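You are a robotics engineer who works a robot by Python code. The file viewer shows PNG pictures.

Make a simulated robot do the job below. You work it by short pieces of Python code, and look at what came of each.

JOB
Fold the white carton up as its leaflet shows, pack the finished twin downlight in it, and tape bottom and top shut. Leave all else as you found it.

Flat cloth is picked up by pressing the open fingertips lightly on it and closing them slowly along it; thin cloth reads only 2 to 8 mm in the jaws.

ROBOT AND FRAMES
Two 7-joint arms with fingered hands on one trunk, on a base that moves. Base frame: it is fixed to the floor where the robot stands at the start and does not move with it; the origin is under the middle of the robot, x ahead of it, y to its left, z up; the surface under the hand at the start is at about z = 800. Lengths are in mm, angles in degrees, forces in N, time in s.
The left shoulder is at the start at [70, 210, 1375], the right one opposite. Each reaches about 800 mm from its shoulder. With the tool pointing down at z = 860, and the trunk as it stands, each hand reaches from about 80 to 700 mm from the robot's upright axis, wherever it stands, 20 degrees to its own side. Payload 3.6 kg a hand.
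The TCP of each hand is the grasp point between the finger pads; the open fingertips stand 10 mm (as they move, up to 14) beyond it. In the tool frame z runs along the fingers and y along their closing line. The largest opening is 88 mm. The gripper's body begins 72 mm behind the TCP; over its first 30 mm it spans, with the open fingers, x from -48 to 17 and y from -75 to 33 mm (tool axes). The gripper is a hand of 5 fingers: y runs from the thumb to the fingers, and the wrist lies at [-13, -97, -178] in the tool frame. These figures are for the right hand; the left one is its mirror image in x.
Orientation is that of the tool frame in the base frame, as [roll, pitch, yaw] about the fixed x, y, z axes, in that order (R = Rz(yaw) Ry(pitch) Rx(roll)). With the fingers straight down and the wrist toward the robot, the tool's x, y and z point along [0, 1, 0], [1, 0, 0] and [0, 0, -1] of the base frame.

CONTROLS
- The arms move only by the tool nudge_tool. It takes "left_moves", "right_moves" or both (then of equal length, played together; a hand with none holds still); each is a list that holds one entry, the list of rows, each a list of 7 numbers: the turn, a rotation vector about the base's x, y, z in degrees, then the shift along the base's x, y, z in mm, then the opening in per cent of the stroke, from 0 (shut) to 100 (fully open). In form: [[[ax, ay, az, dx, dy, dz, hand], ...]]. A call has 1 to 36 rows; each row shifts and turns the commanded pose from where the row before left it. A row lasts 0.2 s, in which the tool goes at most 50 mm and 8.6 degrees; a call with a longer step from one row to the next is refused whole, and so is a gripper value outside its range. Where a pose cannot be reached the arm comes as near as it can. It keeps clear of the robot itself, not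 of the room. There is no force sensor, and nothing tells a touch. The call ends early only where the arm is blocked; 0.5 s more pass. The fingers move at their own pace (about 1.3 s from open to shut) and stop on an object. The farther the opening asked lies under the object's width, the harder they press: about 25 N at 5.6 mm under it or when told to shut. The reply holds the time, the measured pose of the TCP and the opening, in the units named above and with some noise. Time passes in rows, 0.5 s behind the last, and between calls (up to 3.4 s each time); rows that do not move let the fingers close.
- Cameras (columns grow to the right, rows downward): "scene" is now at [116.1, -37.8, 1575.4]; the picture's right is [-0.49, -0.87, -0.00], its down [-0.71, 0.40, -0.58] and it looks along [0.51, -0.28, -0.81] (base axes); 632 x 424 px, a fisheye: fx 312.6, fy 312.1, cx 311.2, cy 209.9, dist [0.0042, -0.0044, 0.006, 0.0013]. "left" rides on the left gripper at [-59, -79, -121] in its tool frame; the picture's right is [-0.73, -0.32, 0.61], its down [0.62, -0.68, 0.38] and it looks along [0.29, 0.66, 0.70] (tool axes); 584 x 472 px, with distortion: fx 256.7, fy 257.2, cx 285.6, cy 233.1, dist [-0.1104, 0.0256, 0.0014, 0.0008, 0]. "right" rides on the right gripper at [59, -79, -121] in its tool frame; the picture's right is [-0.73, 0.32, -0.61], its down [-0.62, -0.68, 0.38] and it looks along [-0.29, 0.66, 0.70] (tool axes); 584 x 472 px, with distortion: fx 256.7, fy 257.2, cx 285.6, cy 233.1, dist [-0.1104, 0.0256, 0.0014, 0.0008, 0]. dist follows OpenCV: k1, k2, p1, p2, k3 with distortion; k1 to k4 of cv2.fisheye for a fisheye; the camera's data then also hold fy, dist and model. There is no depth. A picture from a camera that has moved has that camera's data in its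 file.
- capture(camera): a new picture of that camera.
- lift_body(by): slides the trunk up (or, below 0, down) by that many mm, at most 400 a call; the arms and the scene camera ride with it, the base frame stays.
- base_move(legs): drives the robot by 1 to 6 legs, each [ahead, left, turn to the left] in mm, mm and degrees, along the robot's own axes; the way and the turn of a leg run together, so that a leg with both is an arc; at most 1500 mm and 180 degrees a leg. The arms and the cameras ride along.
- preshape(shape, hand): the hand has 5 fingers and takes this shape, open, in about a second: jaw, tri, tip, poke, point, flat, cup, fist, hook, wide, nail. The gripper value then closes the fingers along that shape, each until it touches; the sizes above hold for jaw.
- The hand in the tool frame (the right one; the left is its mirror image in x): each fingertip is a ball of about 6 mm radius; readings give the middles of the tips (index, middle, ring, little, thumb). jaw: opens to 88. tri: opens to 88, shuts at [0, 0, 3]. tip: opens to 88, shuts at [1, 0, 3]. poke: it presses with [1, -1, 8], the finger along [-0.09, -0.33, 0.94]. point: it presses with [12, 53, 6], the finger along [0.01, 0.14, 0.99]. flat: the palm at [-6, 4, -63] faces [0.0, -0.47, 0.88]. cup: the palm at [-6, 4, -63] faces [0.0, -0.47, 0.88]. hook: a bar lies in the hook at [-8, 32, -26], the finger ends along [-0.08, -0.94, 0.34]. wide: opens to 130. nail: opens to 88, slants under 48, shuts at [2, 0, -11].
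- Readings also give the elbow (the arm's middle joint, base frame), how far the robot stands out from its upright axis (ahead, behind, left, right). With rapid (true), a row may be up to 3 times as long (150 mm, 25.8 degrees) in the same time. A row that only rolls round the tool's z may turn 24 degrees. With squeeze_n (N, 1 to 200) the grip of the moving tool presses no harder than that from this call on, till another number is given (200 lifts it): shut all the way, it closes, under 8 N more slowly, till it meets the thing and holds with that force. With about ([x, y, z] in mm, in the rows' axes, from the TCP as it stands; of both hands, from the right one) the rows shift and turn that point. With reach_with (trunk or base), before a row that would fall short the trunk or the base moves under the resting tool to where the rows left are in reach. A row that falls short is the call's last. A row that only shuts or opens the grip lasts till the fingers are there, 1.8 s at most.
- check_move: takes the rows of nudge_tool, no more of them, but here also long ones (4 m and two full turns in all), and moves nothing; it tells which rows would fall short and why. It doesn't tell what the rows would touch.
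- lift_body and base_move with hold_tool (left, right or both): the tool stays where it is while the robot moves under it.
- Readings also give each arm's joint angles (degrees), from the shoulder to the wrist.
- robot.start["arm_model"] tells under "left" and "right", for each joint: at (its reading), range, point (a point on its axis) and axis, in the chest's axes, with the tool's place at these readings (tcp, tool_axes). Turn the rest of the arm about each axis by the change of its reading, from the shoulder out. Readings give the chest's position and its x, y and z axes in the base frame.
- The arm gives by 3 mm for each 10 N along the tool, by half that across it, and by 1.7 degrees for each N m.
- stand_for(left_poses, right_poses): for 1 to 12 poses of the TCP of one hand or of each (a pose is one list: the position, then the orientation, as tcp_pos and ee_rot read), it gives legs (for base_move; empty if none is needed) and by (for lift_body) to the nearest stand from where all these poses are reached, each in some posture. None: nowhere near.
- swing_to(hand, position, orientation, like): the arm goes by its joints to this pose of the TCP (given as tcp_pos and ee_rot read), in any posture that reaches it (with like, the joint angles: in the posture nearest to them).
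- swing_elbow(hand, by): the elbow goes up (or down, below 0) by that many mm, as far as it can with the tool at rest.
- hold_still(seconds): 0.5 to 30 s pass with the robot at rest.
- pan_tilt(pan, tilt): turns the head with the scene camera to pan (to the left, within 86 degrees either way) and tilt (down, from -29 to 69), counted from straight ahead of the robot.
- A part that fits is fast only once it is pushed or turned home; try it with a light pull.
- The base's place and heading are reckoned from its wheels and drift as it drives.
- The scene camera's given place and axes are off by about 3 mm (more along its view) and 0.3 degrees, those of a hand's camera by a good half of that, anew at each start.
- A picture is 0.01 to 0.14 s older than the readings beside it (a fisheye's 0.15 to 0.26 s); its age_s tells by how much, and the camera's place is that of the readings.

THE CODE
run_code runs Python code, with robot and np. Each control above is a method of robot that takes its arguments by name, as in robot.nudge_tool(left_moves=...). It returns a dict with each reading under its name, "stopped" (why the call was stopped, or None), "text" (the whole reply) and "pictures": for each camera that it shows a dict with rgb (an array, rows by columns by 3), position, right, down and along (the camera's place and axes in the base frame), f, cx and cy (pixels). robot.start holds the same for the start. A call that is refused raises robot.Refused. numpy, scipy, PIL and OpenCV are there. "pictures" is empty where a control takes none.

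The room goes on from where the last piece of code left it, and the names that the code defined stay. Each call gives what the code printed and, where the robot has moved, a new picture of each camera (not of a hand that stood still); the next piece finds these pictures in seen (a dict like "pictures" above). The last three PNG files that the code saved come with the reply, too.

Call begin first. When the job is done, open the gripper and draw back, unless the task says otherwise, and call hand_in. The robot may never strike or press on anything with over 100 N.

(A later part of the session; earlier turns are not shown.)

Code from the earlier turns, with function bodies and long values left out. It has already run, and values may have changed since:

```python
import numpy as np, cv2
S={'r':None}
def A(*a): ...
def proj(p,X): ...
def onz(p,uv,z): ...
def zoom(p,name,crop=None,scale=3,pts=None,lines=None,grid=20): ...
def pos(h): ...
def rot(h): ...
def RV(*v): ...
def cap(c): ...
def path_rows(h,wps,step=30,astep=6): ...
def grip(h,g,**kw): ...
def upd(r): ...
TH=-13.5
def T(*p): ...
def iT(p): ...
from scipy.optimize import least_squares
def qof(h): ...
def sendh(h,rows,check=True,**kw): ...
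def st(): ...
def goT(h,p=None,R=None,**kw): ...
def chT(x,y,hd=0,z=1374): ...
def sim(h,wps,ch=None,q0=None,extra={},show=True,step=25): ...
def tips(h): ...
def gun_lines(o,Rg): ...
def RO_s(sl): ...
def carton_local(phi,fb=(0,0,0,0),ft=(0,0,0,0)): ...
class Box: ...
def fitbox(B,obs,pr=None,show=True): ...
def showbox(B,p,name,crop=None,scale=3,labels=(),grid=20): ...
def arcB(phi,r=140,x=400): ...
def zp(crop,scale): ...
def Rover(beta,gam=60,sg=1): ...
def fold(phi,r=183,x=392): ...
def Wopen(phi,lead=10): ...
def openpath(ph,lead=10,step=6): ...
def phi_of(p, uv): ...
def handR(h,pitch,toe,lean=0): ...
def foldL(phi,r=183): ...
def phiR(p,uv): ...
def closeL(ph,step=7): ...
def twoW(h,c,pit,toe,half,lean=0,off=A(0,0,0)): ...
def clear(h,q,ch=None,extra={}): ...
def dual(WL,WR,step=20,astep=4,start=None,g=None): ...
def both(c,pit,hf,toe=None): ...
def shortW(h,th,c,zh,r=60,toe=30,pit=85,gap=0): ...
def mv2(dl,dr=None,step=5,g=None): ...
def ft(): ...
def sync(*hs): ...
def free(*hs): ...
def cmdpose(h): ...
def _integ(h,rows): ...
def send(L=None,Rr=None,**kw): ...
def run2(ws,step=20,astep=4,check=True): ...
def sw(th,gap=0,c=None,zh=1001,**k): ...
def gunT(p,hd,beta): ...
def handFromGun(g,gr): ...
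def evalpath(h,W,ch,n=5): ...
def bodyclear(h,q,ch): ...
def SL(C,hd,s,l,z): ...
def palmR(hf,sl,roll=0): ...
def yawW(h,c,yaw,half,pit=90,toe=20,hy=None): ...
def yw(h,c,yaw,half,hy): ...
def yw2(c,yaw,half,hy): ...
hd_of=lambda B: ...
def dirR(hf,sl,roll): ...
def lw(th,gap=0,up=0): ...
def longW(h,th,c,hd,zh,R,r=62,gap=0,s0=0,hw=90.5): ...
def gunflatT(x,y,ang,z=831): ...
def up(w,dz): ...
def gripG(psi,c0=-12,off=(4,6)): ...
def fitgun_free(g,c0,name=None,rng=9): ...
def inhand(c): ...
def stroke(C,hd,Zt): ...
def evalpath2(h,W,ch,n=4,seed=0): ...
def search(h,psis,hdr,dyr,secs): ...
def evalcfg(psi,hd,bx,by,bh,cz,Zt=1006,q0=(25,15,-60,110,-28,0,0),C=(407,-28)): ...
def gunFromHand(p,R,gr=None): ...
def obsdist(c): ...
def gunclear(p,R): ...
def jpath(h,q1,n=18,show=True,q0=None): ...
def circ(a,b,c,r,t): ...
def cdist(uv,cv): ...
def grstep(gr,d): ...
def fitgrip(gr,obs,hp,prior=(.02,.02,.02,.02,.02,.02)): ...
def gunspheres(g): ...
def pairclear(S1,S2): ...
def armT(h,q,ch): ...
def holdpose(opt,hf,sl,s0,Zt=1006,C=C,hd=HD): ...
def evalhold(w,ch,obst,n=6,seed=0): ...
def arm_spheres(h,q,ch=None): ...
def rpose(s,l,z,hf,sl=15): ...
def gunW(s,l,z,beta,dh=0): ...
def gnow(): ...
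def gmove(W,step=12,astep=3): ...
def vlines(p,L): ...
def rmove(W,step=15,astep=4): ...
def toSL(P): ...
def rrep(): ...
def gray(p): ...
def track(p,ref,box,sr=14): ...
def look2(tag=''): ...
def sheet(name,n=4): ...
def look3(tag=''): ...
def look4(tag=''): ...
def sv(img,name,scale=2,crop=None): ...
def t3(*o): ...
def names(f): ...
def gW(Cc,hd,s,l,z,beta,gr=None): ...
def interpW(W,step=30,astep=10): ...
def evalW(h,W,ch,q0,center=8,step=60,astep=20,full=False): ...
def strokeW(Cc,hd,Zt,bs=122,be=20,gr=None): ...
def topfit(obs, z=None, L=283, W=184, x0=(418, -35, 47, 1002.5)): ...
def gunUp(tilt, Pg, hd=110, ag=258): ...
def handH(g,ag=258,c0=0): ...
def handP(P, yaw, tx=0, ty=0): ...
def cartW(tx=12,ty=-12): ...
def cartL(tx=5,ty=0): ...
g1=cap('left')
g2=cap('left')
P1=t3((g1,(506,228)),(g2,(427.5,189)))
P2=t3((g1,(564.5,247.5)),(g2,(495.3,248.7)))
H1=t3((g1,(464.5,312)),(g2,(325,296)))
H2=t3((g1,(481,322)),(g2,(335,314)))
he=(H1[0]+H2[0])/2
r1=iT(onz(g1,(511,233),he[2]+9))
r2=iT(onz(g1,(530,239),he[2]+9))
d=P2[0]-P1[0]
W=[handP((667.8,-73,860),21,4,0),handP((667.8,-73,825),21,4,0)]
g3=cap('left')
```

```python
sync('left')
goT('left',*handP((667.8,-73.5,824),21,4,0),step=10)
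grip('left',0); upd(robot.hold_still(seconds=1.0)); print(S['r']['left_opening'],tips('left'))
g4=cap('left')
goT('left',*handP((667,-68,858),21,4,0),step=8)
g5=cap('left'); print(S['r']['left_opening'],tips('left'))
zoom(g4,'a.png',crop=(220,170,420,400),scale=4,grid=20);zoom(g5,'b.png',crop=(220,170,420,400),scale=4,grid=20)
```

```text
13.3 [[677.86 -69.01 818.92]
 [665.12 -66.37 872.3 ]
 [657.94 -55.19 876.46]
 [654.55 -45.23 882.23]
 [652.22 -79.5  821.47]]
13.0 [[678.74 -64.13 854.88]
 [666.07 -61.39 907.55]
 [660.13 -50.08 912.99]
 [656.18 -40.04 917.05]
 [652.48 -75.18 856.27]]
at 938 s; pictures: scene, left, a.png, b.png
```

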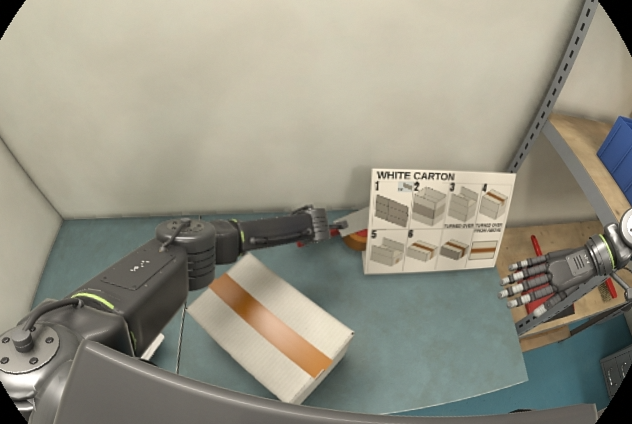

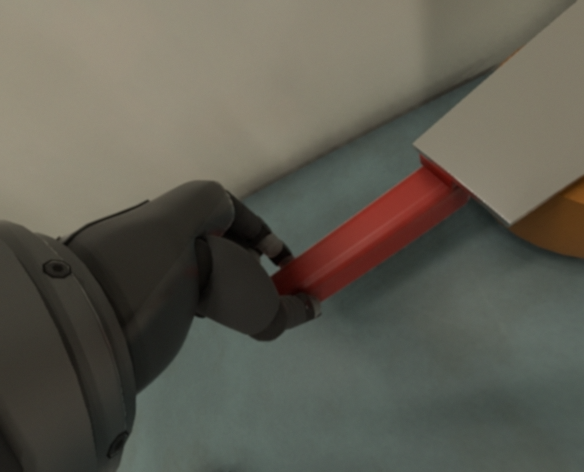

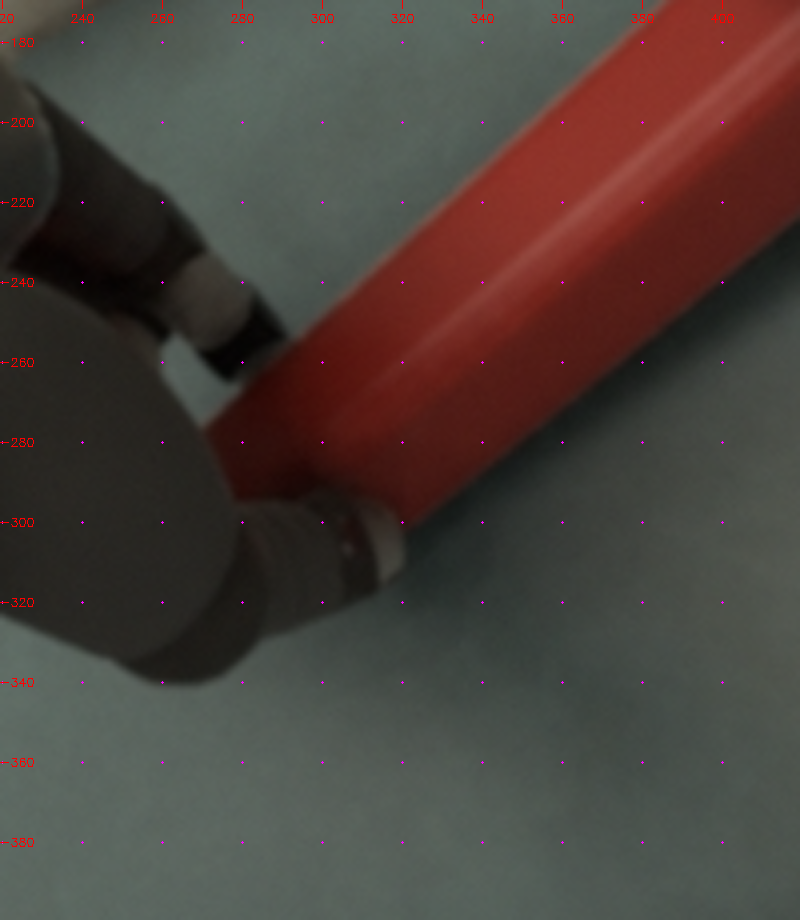

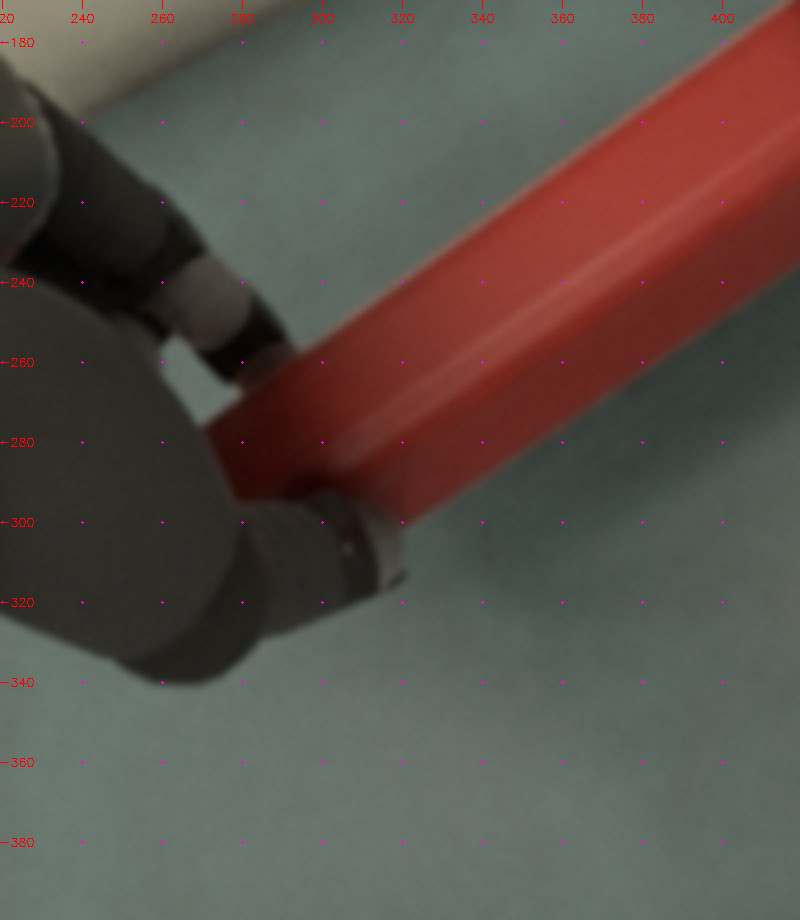

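```python
W=[handP((657,-15,872),19,6,0),handP((650,50,905),15,8,0)]
sim('left',W)
for w in W: goT('left',*w,step=8,astep=2)
print(S['r']['left_opening']); g6=cap('left')
zoom(g6,'a.png',crop=(220,170,420,400),scale=4,grid=20)
```

```text
[657 -15 872] q [ 53  24 -91  67  28 -63  98] err 0.0 m 18 elb [ 439  185 1202] clr (44, 'carton', 'fore')
[650  50 905] q [ 55  38 -90  82  32 -62  92] err 0.0 m 18 elb [ 433  259 1230] clr (33, 'carton', 'hand')
13.3
at 942 s; pictures: scene, left, a.png
```

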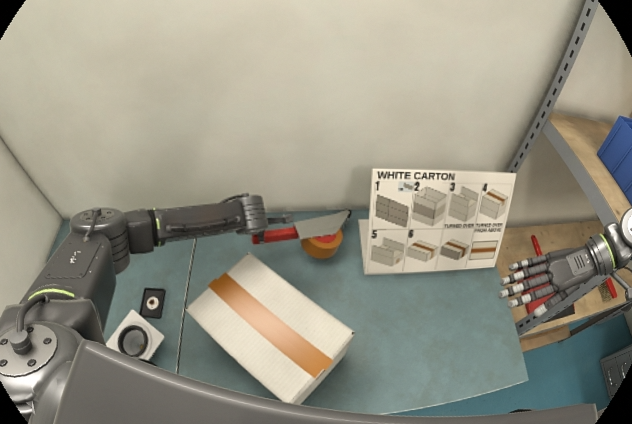

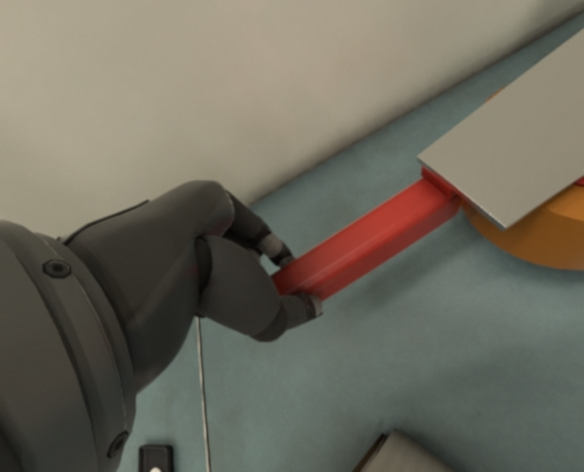

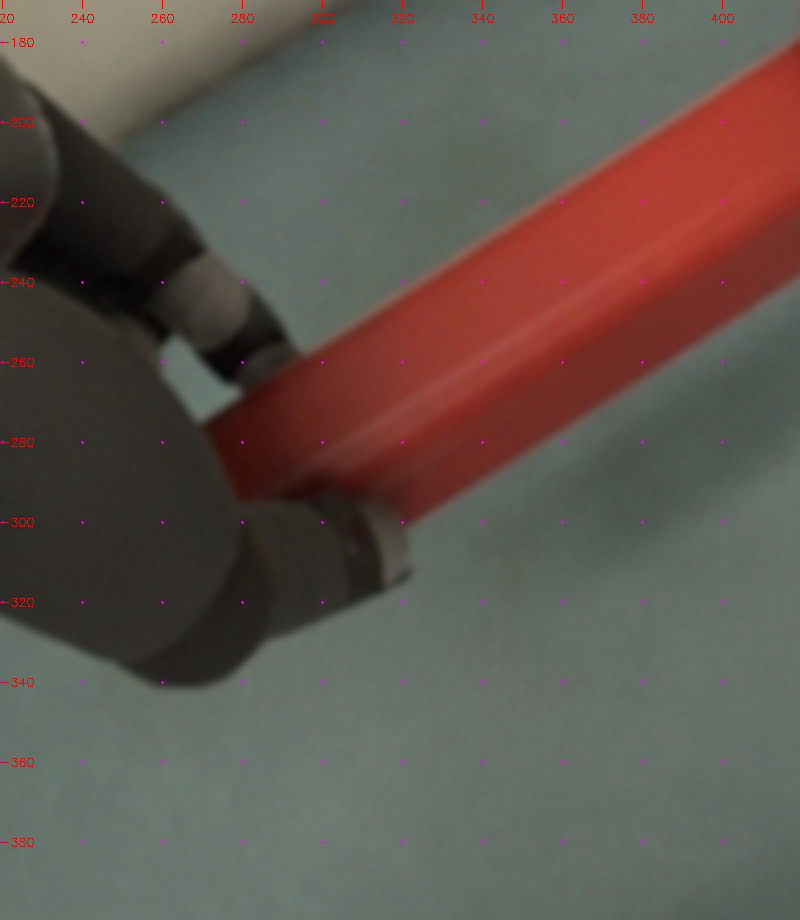

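```python
PC=[A(181,19.8,27.5),A(181,75.4,27.5)]
def pinch_pose(c):
    # c: rotvec in tool frame(3) + offset(3); nominal: a=-x_tool, b=-y_tool, c=-z_tool ; pinch at a=274
    Rn=np.array([[1,0,0],[0,-1,0],[0,0,-1.]])
    Rg=RV(*c[:3])@Rn
    return A(0,0,3)+A(*c[3:6])-Rg@A(274,35,0),Rg
def fitpinch(pic,obs,hp,c0=(0,0,0,0,0,0)):
    ph,Rh=hp
    def f(c):
        o,Rg=pinch_pose(c); r=[]
        for X,u in obs: r+=list(np.ravel(proj(pic,ph+Rh@(o+Rg@X)))[:2]-np.array(u))
        return r+list(np.array(c[3:])*0.5)+[c[0]*0.05,c[2]*0.05]
    s=least_squares(f,c0); o,Rg=pinch_pose(s.x)
    oT=iT(ph+Rh@o); RT_=RV(0,0,-TH)@Rh@Rg
    print('c',np.round(s.x,1),'res',np.round(s.fun[:2*len(obs)],1),'roller',np.round(oT),'roll',np.round(oT+RT_@A(106.7,59.6,0)),'a',np.round(RT_[:,0],2),'c',np.round(RT_[:,2],2))
    return s.x,(oT,RT_)
hp=(pos('left'),rot('left'))
cx,gp=fitpinch(g6,[(PC[0],(417,156)),(PC[1],(503,229))],hp)
g7=cap('left'); zoom(g7,'a.png',crop=(384,0,584,300),scale=4,grid=20)
p=cap('scene'); o,Rg=gp
zoom(p,'b.png',crop=(230,180,390,290),scale=7,grid=20,lines=gun_lines(T(*o),RV(0,0,TH)@Rg))
```

```text
c [-8.  15.7 -1.7  0.8 -0.2  0. ] res [ 0.1 -0.  -0.1 -0.1] roller [ 754. -195.  828.] roll [ 668. -112.  856.] a [-0.26  0.93  0.27] c [ 0.06 -0.26  0.96]
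at 942 s; pictures: a.png, b.png
```

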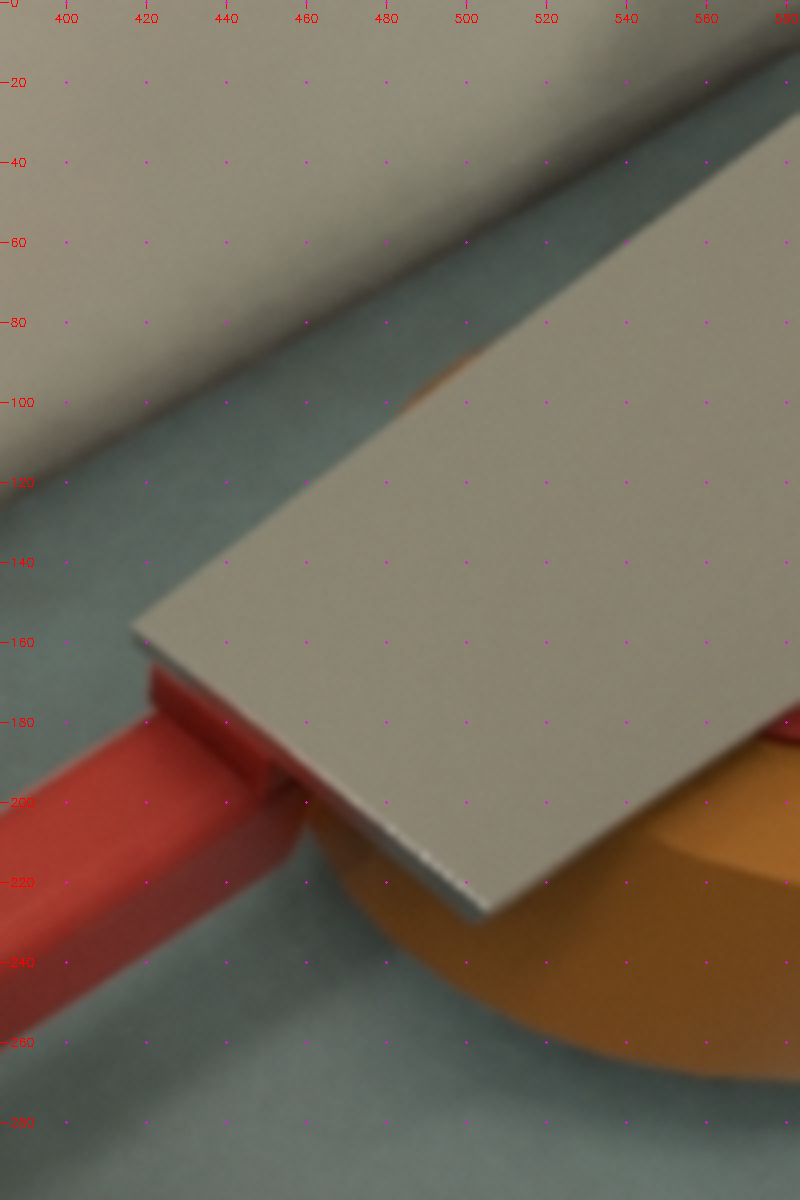

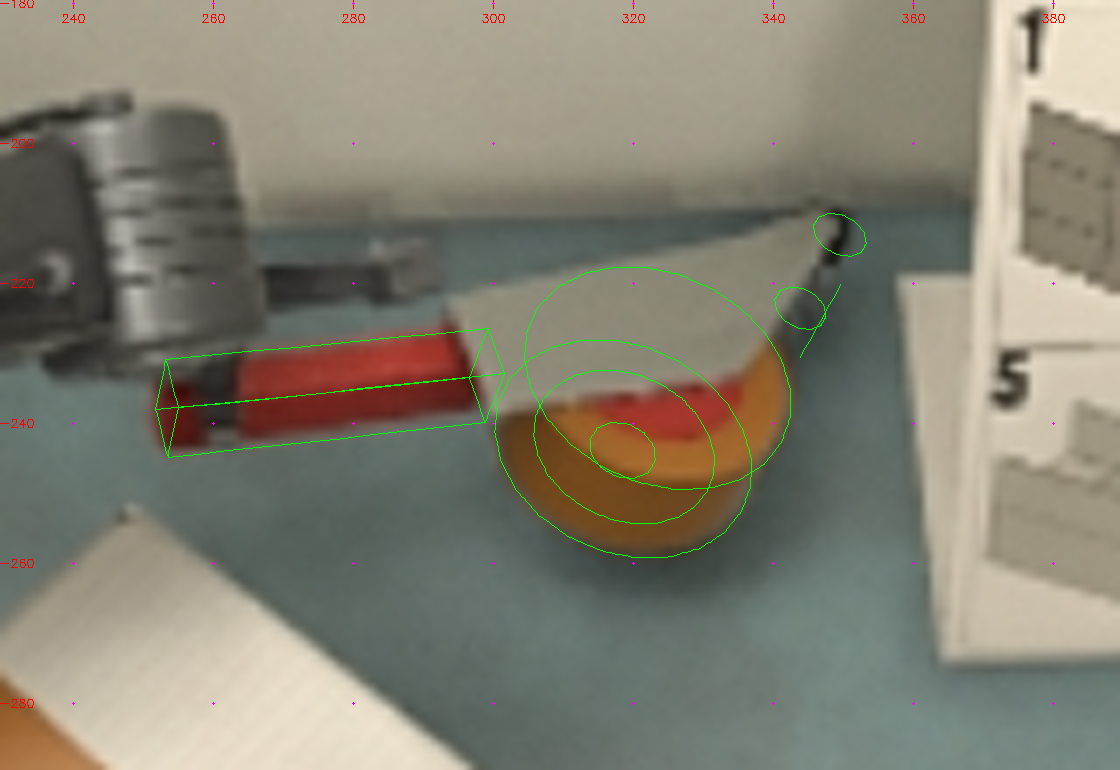

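```python
W=[handP((650,150,950),12,5,0),handP((650,280,1000),15,3,0),handP((645,400,1040),20,2,0),handP((640,420,1100),25,0,0),handP((680,300,1040),25,0,0),handP((730,190,830),25,0,0)]
sim('left',W)
for w in W[:2]: goT('left',*w,step=10,astep=2)
print(S['r']['left_opening']); g6=cap('left'); upd(robot.pan_tilt(pan=30,tilt=48))
zoom(g6,'a.png',crop=(220,170,420,400),scale=4,grid=20)
```

```text
[650 150 950] q [ 57  57 -90  94  32 -56  86] err 0.0 m 20 elb [ 399  342 1272] clr (34, 'carton', 'hand')
[ 650  280 1000] q [ 59  75 -89  97  40 -47  75] err 0.0 m 26 elb [ 343  403 1323] clr (81, 'carton', 'cam')
[ 645  400 1040] q [ 61  86 -89  90  54 -39  59] err 0.0 m 36 elb [ 300  429 1355] clr (121, 'wall', 'hand')
[ 640  420 1100] q [ 66  92 -85  95  56 -46  59] err 0.0 m 35 elb [ 274  438 1373] clr (130, 'wall', 'hand')
[ 680  300 1040] q [ 63  74 -87  95  41 -55  79] err 0.0 m 26 elb [ 350  401 1330] clr (96, 'wall', 'hand')
[730 190 830] q [ 50  32 -90  41  30 -36  90] err 0.0 m 27 elb [ 425  228 1198] clr (46, 'wall', 'hand')
12.9
at 950 s; pictures: scene, left, a.png
```

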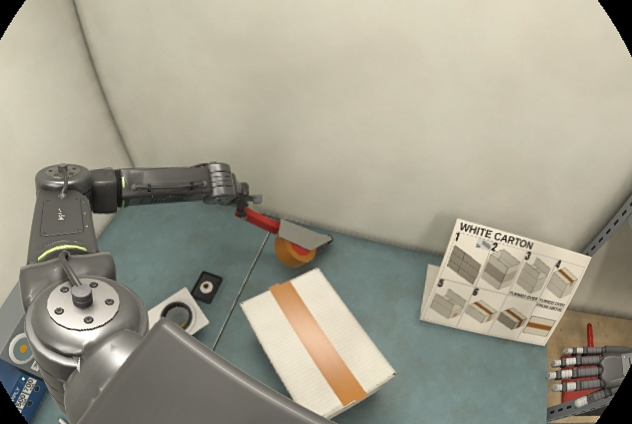

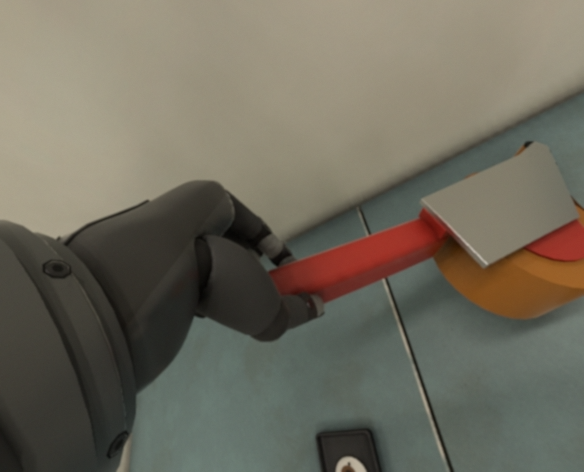

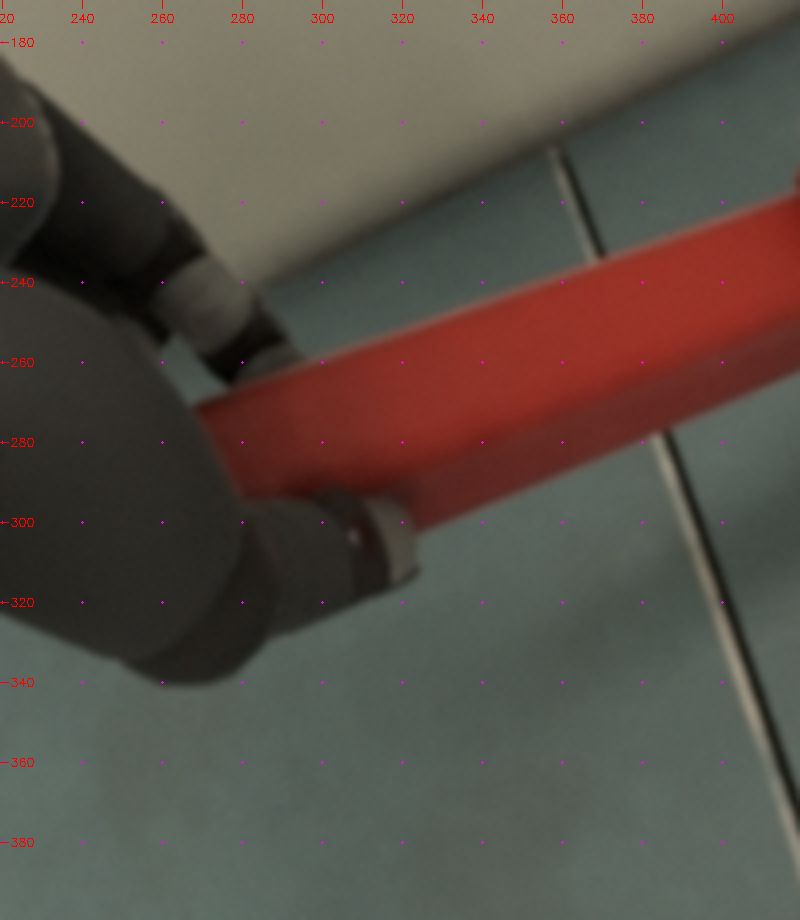

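```python
W=[handP((655,245,1050),15,1,0),handP((660,215,1075),15,0,0),handP((660,205,1110),15,0,0)]
sim('left',W)
for w in W[:2]: goT('left',*w,step=8,astep=2)
goT('left',*W[2],step=15,astep=2)
upd(robot.hold_still(seconds=1.0))
print(S['r']['left_opening'],tips('left')); g6=cap('left')
zoom(g6,'a.png',crop=(220,170,540,430),scale=3.5,grid=20)
```

```text
[ 655  245 1050] q [ 62  75 -85 105  39 -57  77] err 0.0 m 24 elb [ 347  405 1332] clr (117, 'wall', 'hand')
[ 660  215 1075] q [ 65  72 -84 108  40 -63  78] err 0.0 m 18 elb [ 359  397 1332] clr (113, 'wall', 'hand')
[ 660  205 1110] q [ 68  73 -82 111  43 -68  76] err 0.0 m 13 elb [ 361  397 1340] clr (113, 'wall', 'hand')
12.9 [[ 671.43  207.77 1107.26]
 [ 656.38  210.64 1158.13]
 [ 651.22  222.8  1164.58]
 [ 648.09  233.13 1168.62]
 [ 644.72  199.26 1107.95]]
at 956 s; pictures: scene, left, a.png
```

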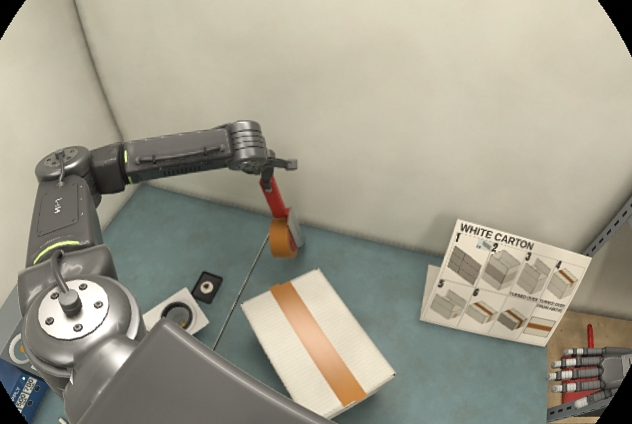

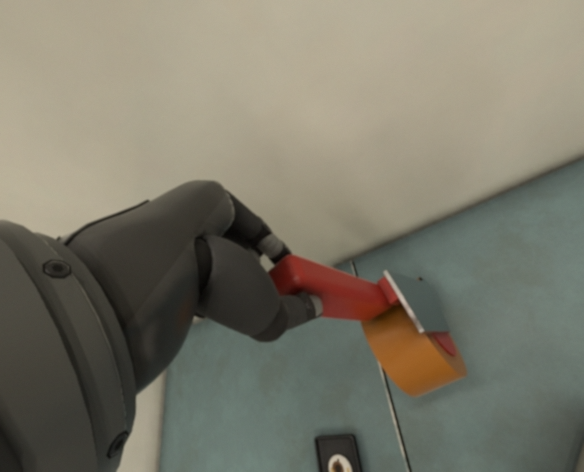

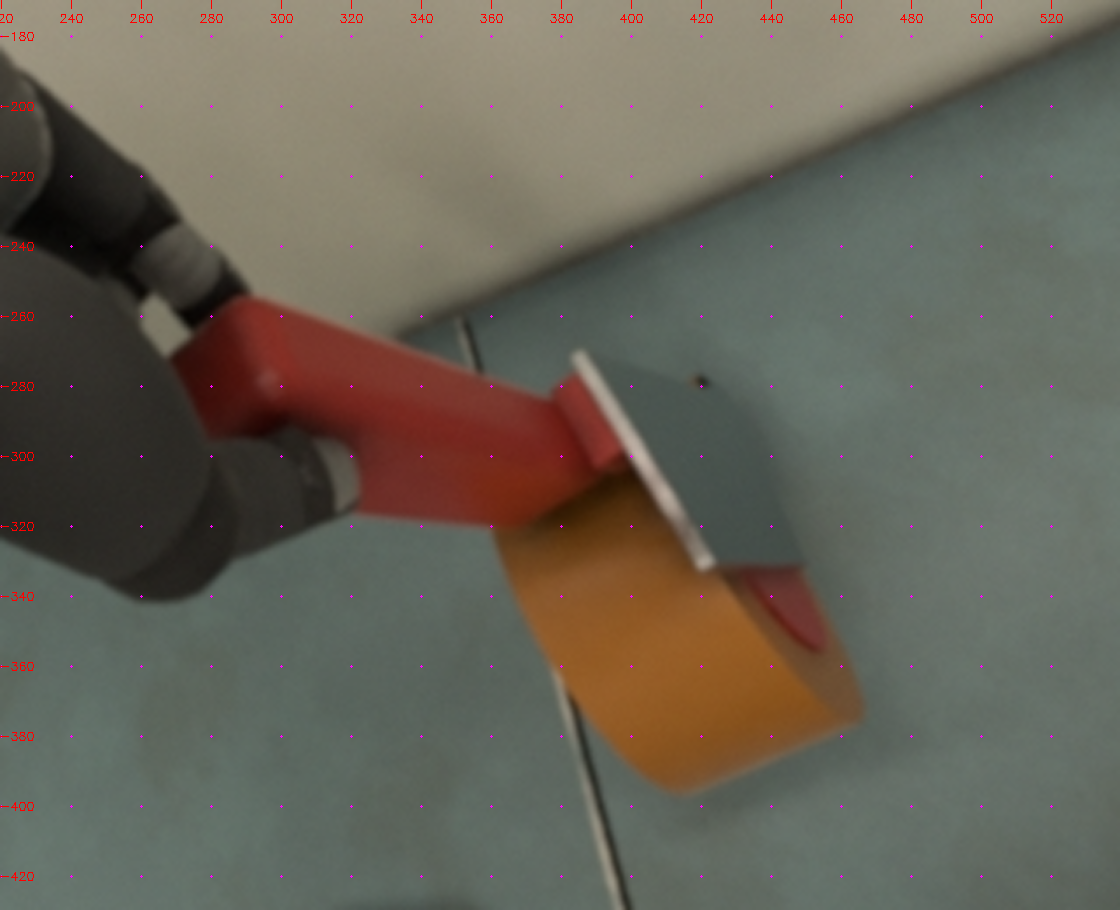

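```python
def layplan(rc,hd):
    g=gunflatT(rc[0],rc[1],hd); o,Rg=g
    pin=o+Rg@A(274,35,0); top=o+Rg@A(0,35,0)
    return g,pin,top,o,o+Rg@A(293,24,0)
for hd,rc in ((-35,(600,200)),(-45,(612,215)),(-55,(625,230))):
    g,pin,top,o,he=layplan(rc,hd); print(hd,'pin',np.round(pin),'top',np.round(top),'roller',np.round(o),'end',np.round(he))
    for cz in (1379,1300):
        ch=chT(77,-51,-12,cz)
        W=[handP((top[0],top[1],1110),hd+90),handP((pin[0],pin[1],830),hd+90,-3,0)]
        r=evalW('left',W,ch,qof('left'),full=True,step=150)
        print('   pinch',cz,[(round(k[1],1),round(k[2])) for k in r],[k for k in clear('left',r[-1][0],ch) if k[1] not in('table','tableL')][:2])
    w=handFromGun(g,gripG(70,-4,(4,3)))
    for cfg in ((77,-51,-12,1300),(77,-10,-12,1300),(77,-10,-25,1300),(77,-10,-25,1240),(77,-10,0,1240)):
        ch=chT(*cfg)
        r=evalW('left',[w,up(w,120)],ch,(45,60,-80,70,40,30,-40),full=True,step=150)
        print('   roll',cfg,[(round(k[1],1),round(k[2])) for k in r],np.round(r[0][0]).astype(int),[k for k in clear('left',r[0][0],ch) if k[1] not in('table','tableL')][:1])
```

```text
-35 pin [751. 124. 831.] top [527. 281. 831.] roller [547. 310. 831.] end [773. 122. 831.]
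   pinch 1379 [(np.float64(0.0), 11), (np.float64(7.5), 2), (np.float64(117.9), 2), (np.float64(236.4), 2)] [(128, 'wall', 'hand'), (149, 'carton', 'hand')]
   pinch 1300 [(np.float64(0.0), 9), (np.float64(0.0), 13), (np.float64(57.0), 2), (np.float64(174.1), 2)] [(107, 'carton', 'hand'), (114, 'wall', 'hand')]
   roll (77, -51, -12, 1300) [(np.float64(0.0), 22), (np.float64(0.0), 16)] [  60   54 -100   57  -42   59   65] [(100, 'carton', 'hand')]
   roll (77, -10, -12, 1300) [(np.float64(0.0), 26), (np.float64(0.0), 19)] [  61   52 -101   62  -45   55   71] [(100, 'carton', 'hand')]
   roll (77, -10, -25, 1300) [(np.float64(0.0), 32), (np.float64(0.0), 23)] [ 52  70 -97  72 -39  49  67] [(100, 'carton', 'hand')]
   roll (77, -10, -25, 1240) [(np.float64(0.0), 29), (np.float64(0.0), 16)] [ 59  78 -96  83 -45  52  76] [(100, 'carton', 'hand')]
   roll (77, -10, 0, 1240) [(np.float64(0.0), 19), (np.float64(0.0), 13)] [  72   38 -105   60  -47   62   78] [(100, 'carton', 'hand')]
-45 pin [748. 114. 831.] top [554. 308. 831.] roller [579. 333. 831.] end [769. 108. 831.]
   pinch 1379 [(np.float64(0.0), 2), (np.float64(0.0), 3), (np.float64(0.0), 10), (np.float64(16.5), 17)] [(22, 'carton', 'fore'), (52, 'wall', 'hand')]
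   pinch 1300 [(np.float64(0.0), 15), (np.float64(0.0), 14), (np.float64(51.5), 2), (np.float64(169.8), 2)] [(105, 'carton', 'hand'), (108, 'wall', 'hand')]
   roll (77, -51, -12, 1300) [(np.float64(0.0), 10), (np.float64(0.0), 7)] [  61   47 -102   43  -41   71   53] [(102, 'wall', 'hand')]
   roll (77, -10, -12, 1300) [(np.float64(0.0), 15), (np.float64(0.0), 11)] [  62   46 -102   50  -44   66   60] [(102, 'wall', 'hand')]
   roll (77, -10, -25, 1300) [(np.float64(0.0), 21), (np.float64(0.0), 13)] [ 54  66 -97  63 -40  60  58] [(102, 'wall', 'hand')]
   roll (77, -10, -25, 1240) [(np.float64(0.0), 19), (np.float64(0.0), 7)] [ 61  74 -98  74 -45  62  66] [(102, 'wall', 'hand')]
   roll (77, -10, 0, 1240) [(np.float64(0.0), 8), (np.float64(0.0), 4)] [  73   31 -107   46  -44   73   64] [(102, 'wall', 'hand')]
-55 pin [741. 107. 831.] top [584. 332. 831.] roller [613. 352. 831.] end [761.  98. 831.]
   pinch 1379 [(np.float64(0.0), 14), (np.float64(0.0), 11), (np.float64(0.0), 15), (np.float64(0.0), 14)] [(17, 'carton', 'fore'), (40, 'wall', 'hand')]
   pinch 1300 [(np.float64(0.0), 5), (np.float64(0.0), 3), (np.float64(0.0), 6), (np.float64(0.0), 18)] [(20, 'carton', 'fore'), (40, 'wall', 'hand')]
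   roll (77, -51, -12, 1300) [(np.float64(3.2), 2), (np.float64(0.0), 2)] [  69   34 -145   25   -4   79   33] [(78, 'wall', 'hand')]
   roll (77, -10, -12, 1300) [(np.float64(0.0), 3), (np.float64(0.0), 2)] [  62   37 -105   32  -42   78   46] [(74, 'wall', 'hand')]
   roll (77, -10, -25, 1300) [(np.float64(0.0), 11), (np.float64(0.0), 5)] [  56   61 -100   51  -40   70   48] [(74, 'wall', 'hand')]
   roll (77, -10, -25, 1240) [(np.float64(0.0), 10), (np.float64(0.0), 2)] [  64   70 -101   65  -45   71   56] [(74, 'wall', 'hand')]
   roll (77, -10, 0, 1240) [(np.float64(5.0), 2), (np.float64(2.3), 2)] [  79   19 -145   30   -9   79   43] [(81, 'wall', 'hand')]
at 956 s; pictures: none, as the robot has not moved
```

```python
g,pin,top,o,he=layplan((622,255),-50); print(np.round(pin),np.round(top),np.round(o),np.round(he))
a_=A(np.cos(np.radians(-50)),np.sin(np.radians(-50)),0)
def lp(d,z,ty,tx=0): 
    P=top+a_*d; return handP((P[0],P[1],z),40,tx,ty)
W=[handP((640,300,1112),25,0,15),lp(-25,1112,15),lp(-25,1112,-12)]
sim('left',W+[lp(60,1082,-5),lp(160,1030,8),lp(240,940,12),lp(274,830,12,2)])
for w in W: goT('left',*w,step=10,astep=2)
upd(robot.hold_still(seconds=1.0))
print(S['r']['left_opening']); g6=cap('left')
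zoom(g6,'a.png',crop=(220,170,540,430),scale=3.5,grid=20)
```

```text
[748. 143. 831.] [572. 353. 831.] [599. 375. 831.] [769. 135. 831.]
[ 640  300 1112] q [ 64  91 -83 110  49 -45  82] err 0.0 m 18 elb [ 280  439 1372] clr (121, 'wall', 'hand')
[ 556  372 1112] q [ 62 107 -88 121  40 -44  99] err 0.0 m 23 elb [ 201  450 1411] clr (160, 'wall', 'hand')
[ 556  372 1112] q [ 59  94 -79 119  43 -79  85] err 0.0 m 2 elb [ 266  443 1381] clr (217, 'wall', 'hand')
[ 611  307 1082] q [ 64  81 -84 113  40 -78  94] err 0.1 m 2 elb [ 324  420 1349] clr (167, 'wall', 'hand')
[ 675  230 1030] q [ 60  67 -85 100  34 -67 106] err 0.0 m 5 elb [ 375  380 1309] clr (111, 'wall', 'hand')
[727 169 940] q [ 55  48 -86  76  27 -57 112] err 0.0 m 15 elb [ 419  305 1251] clr (62, 'wall', 'hand')
[748 143 830] q [ 49  23 -87  31  31 -35 105] err 0.0 m 27 elb [ 429  186 1190] clr (38, 'wall', 'hand')
13.0
at 966 s; pictures: scene, left, a.png
```

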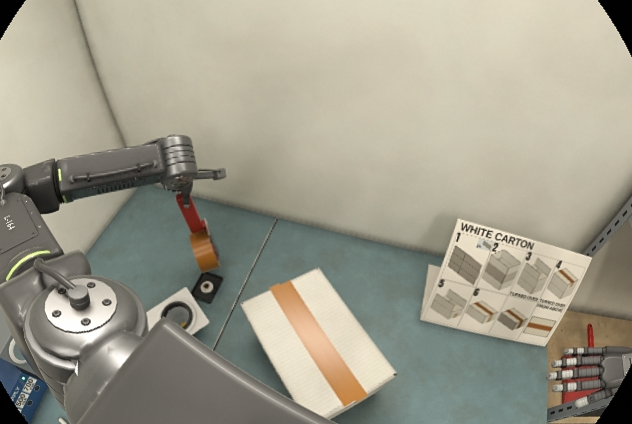

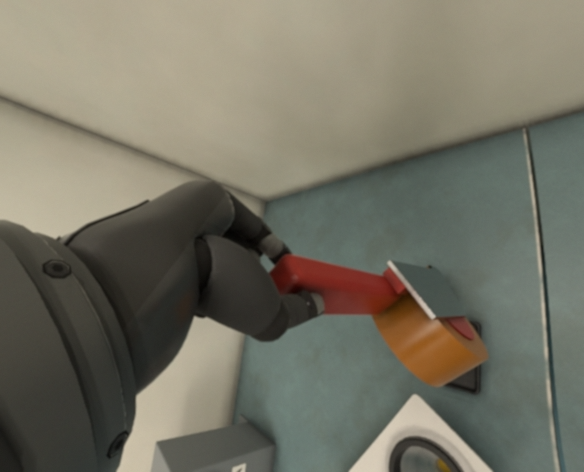

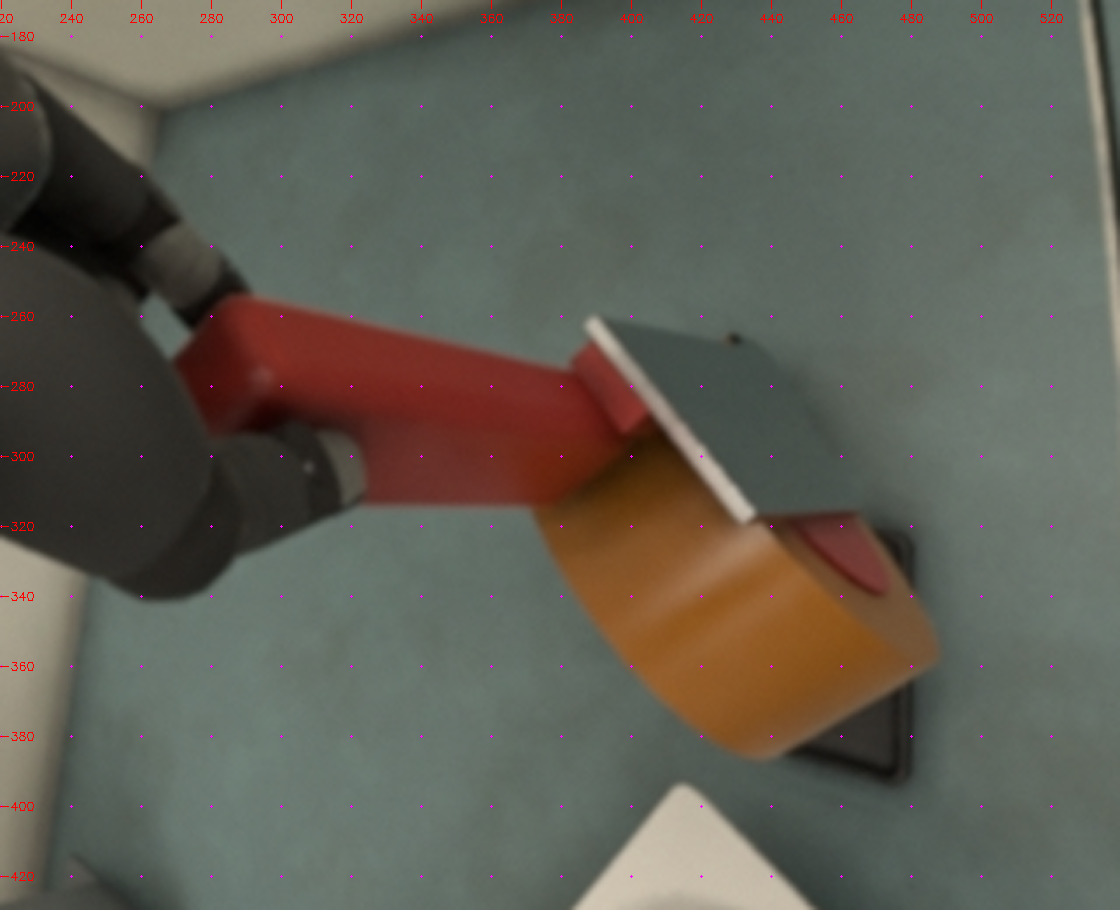

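```python
hp=(pos('left'),rot('left'))
cx,gp=fitpinch(g6,[(PC[0],(391,260)),(PC[1],(436,317)),(A(293,46,16),(296,279)),(A(293,24,16),(290,255))],hp,c0=(0,80,0,0,0,0))
o,Rg=gp
print('roller ends',o+Rg@A(-12,0,25),o+Rg@A(-12,0,-25))
zoom(g6,'a.png',crop=(220,170,540,430),scale=3.5,grid=20,lines=gun_lines(T(*o),RV(0,0,TH)@Rg))
print('tray corners',iT(onz(g6,(480,323),815)),iT(onz(g6,(479,393),815)))
st()
```

```text
c [ 0.9 75.7 -1.   1.6  1.2  5.2] res [ 0.7  0.9  0.  -0.1  3.5  2.4 -4.6 -3.5] roller [588. 391. 832.] roll [540. 354. 938.] a [-0.03  0.02  1.  ] c [ 0.66 -0.75  0.04]
roller ends [604.84 371.72 820.71] [572.05 409.42 818.79]
tray corners [538.81 335.7  815.  ] [454.37 336.76 815.  ]
left T [ 554.7  371.4 1113. ] z [-0.13  0.16 -0.98] y [0.77 0.64 0.  ] open 13.0 tip q [ 61  94 -80 120  43 -79  85] elbT [ 263.  440. 1381.]
right T [ 317.  -434.3 1170.8] z [ 0.01  0.14 -0.99] y [0.03 0.99 0.14] open 0.1 flat q [ 80  95 -89 116 132 -76 -89] elbT [  35. -569. 1381.]
baseT [ 77.21 -51.29] hd -12.2 chest z 1377.7 t 965.8
at 966 s; pictures: a.png
```

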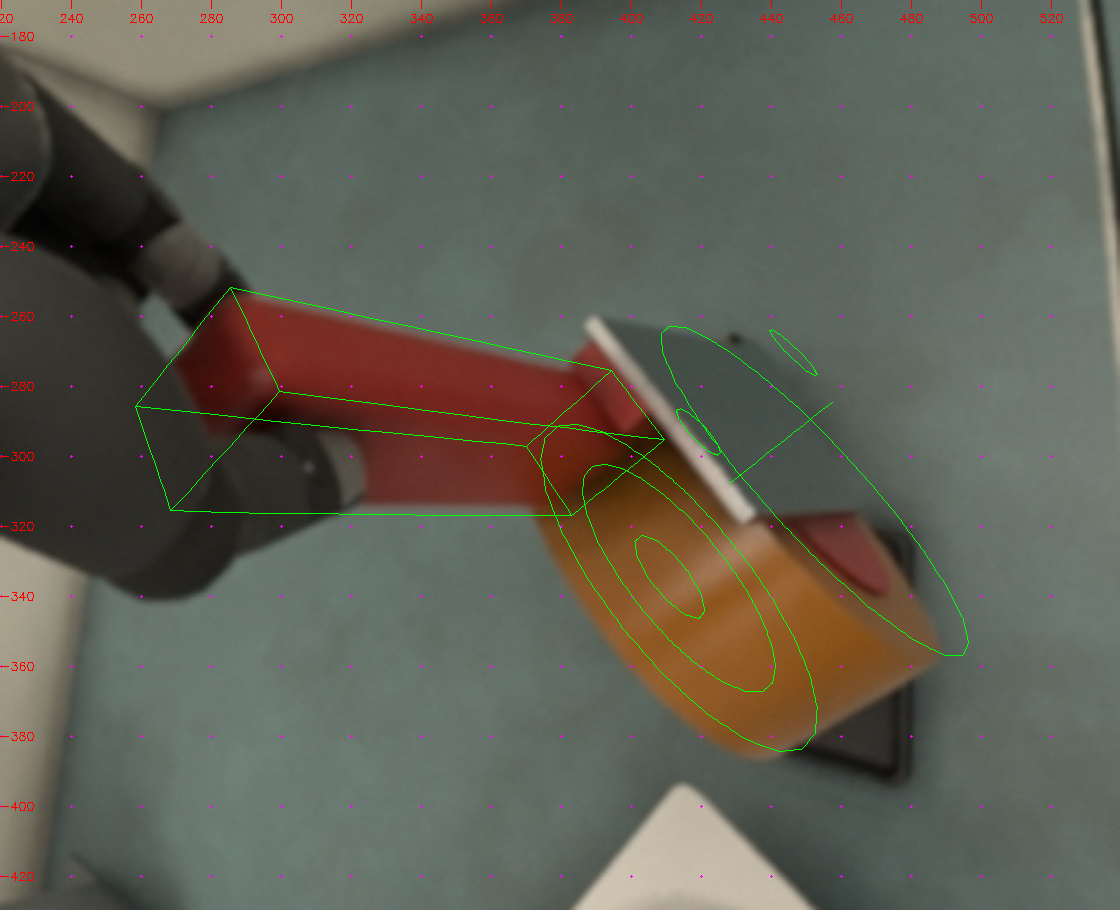

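```python
REFH=cap('left'); BOX=(385,255,442,325)
print(track(REFH,REFH,BOX,20))
hit=None
for z in np.arange(1099,1080,-1.5):
    sendh('left',path_rows('left',[(T(*w[0]),w[1]) for w in (lp(-22,z+4,-8),lp(-22,z,-8),lp(-4,z,-8))],step=6,astep=2))
    g=cap('left'); r=track(g,REFH,BOX,30); print(z,r,np.round(iT(pos('left')),1))
    if z==1099: REFH=g; continue
    if np.hypot(r[0],r[1])>4: hit=z;break
    sendh('left',path_rows('left',[(T(*w[0]),w[1]) for w in (lp(-4,z+4,-8),)],step=6,astep=2))
print(hit)
```

```text
(-0.0, 0.0, 1.0)
1099.0 (-7.0, 6.9, 0.74) [ 571.2  354.7 1099.9]
1097.5 (3.3, -7.5, 0.77) [ 570.3  354.4 1098.7]
1097.5
at 970 s; pictures: scene, left
```

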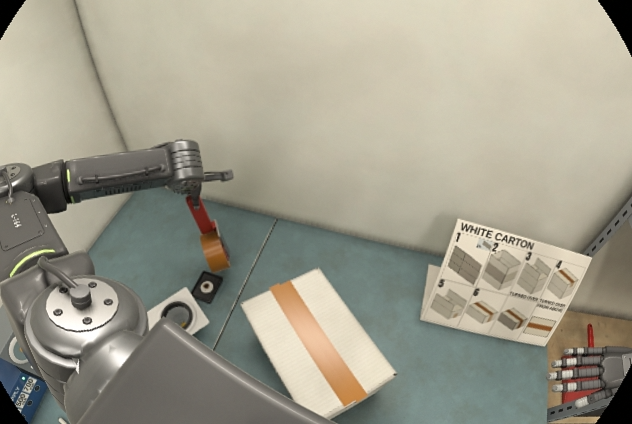

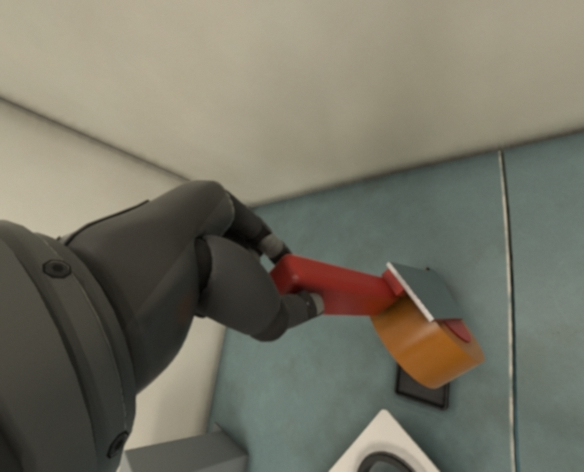

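```python
def rollpos(g):
    im=g['rgb'].astype(float); r,gg,b=im[...,0],im[...,1],im[...,2]
    m=(r>1.25*gg)&(gg>1.45*b)&(r>60)&(r<2.1*gg); m[:, :330]=False
    yy,xx=np.nonzero(m); return np.array([xx.mean(),yy.mean()])
for i in range(5):
    upd(robot.hold_still(seconds=0.6)); print(np.round(rollpos(cap('left')),1))
def ml(*W,step=4): sendh('left',path_rows('left',[(T(*w[0]),w[1]) for w in W],step=step,astep=2))
r0=rollpos(cap('left')); hit=None
for z in np.arange(1096,1080,-1.5):
    ml(lp(-4,z+5.5,-8),lp(-22,z+5.5,-8),lp(-22,z,-8),lp(-4,z,-8))
    rr=[]
    for i in range(3): upd(robot.hold_still(seconds=0.5)); rr.append(rollpos(cap('left'))-r0)
    print(z,np.round(rr,1).tolist(),np.round(iT(pos('left')),1))
    if np.linalg.norm(np.mean(rr,0))>6: hit=z;break
print(hit)
```

```text
[423.  346.3]
[420. 349.]
[418.5 349.4]
[418.3 349.8]
[419.7 349.3]
1096.0 [[5.5, -4.2], [-1.8, 1.8], [-3.9, 2.9]] [ 569.9  355.6 1095.6]
1094.5 [[-0.7, 1.0], [1.3, -0.1], [-1.0, 1.3]] [ 570.2  355.9 1093.8]
1093.0 [[-1.4, 1.7], [-0.3, 0.7], [-0.5, 0.9]] [ 569.3  356.  1092.8]
1091.5 [[-0.2, 0.7], [-1.4, 1.9], [-1.1, 1.7]] [ 569.1  355.5 1091.1]
1090.0 [[-1.6, 1.8], [-0.7, 1.6], [0.5, -0.1]] [ 568.9  353.9 1089.2]
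1088.5 [[-1.2, 0.4], [-0.5, 0.8], [0.5, -0.2]] [ 569.7  353.7 1087.4]
1087.0 [[-3.2, 1.7], [-2.1, -0.5], [-1.7, 0.1]] [ 569.5  355.9 1086.8]
1085.5 [[-4.1, -3.5], [-3.9, -3.5], [-3.7, -3.2]] [ 569.8  353.5 1086.4]
1084.0 [[-13.1, -1.3], [-13.6, -2.1], [-14.1, -2.6]] [ 570.1  355.3 1084.5]
1084.0
at 1014 s; pictures: scene, left
```

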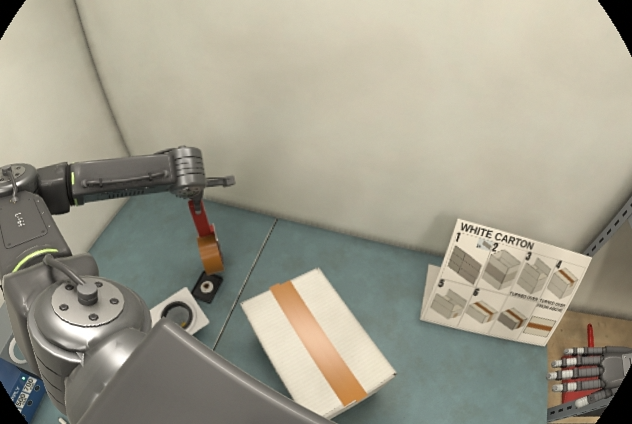

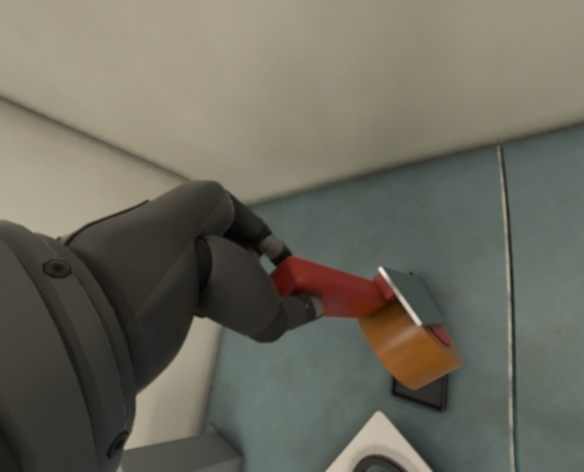

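```python
W=[lp(32,1082.5,-5),lp(83,1068.5,0),lp(135,1043,6),lp(186,1002,10)]
sim('left',W)
ml(*W,step=7)
print(S['r']['left_opening']); g6=cap('left')
```

```text
[ 593  328 1082] q [ 55  86 -76 115  40 -76  92] err 0.0 m 5 elb [ 300  431 1355] clr (185, 'wall', 'hand')
[ 626  289 1068] q [ 55  78 -76 110  38 -75  96] err 0.0 m 6 elb [ 329  415 1334] clr (155, 'wall', 'hand')
[ 659  249 1043] q [ 54  71 -76 104  34 -70 102] err 0.0 m 8 elb [ 355  394 1309] clr (126, 'wall', 'hand')
[ 692  210 1002] q [ 52  61 -77  94  29 -66 106] err 0.0 m 12 elb [ 383  361 1277] clr (95, 'wall', 'hand')
13.6
at 1021 s; pictures: scene, left
```

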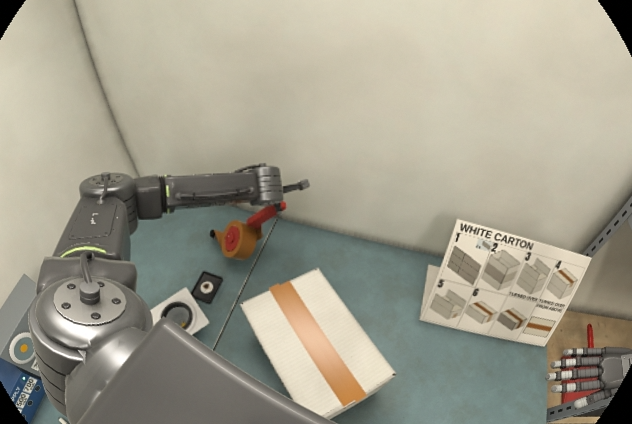

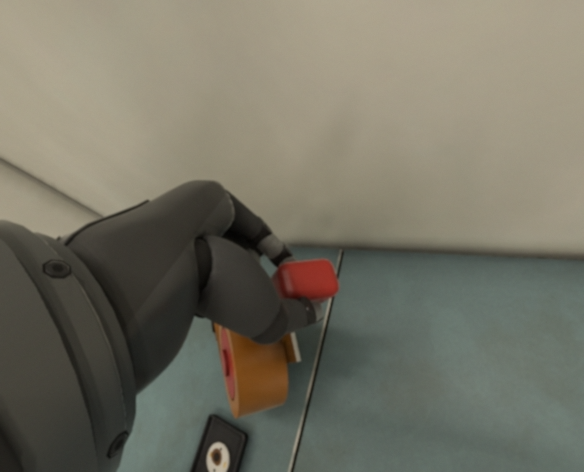

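```python
W=[lp(226,951,10),lp(253,892,8),lp(263,850,6,2),lp(265,835,5,2)]
sim('left',W)
ml(*W,step=7)
print(S['r']['left_opening']); g6=cap('left'); p=cap('scene'); zoom(p,'a.png',crop=(190,170,350,300),scale=6,grid=20)
```

```text
[718 179 951] q [ 50  50 -78  80  26 -61 106] err 0.0 m 17 elb [ 407  316 1244] clr (69, 'wall', 'hand')
[735 159 892] q [ 49  37 -79  60  24 -55 105] err 0.0 m 22 elb [ 422  259 1213] clr (51, 'wall', 'hand')
[741 151 850] q [ 49  27 -80  41  28 -47  99] err 0.0 m 30 elb [ 429  207 1196] clr (42, 'wall', 'hand')
[743 150 835] q [ 49  21 -80  30  29 -42  95] err 0.0 m 28 elb [ 430  178 1190] clr (40, 'wall', 'hand')
12.2
at 1028 s; pictures: scene, left, a.png
```

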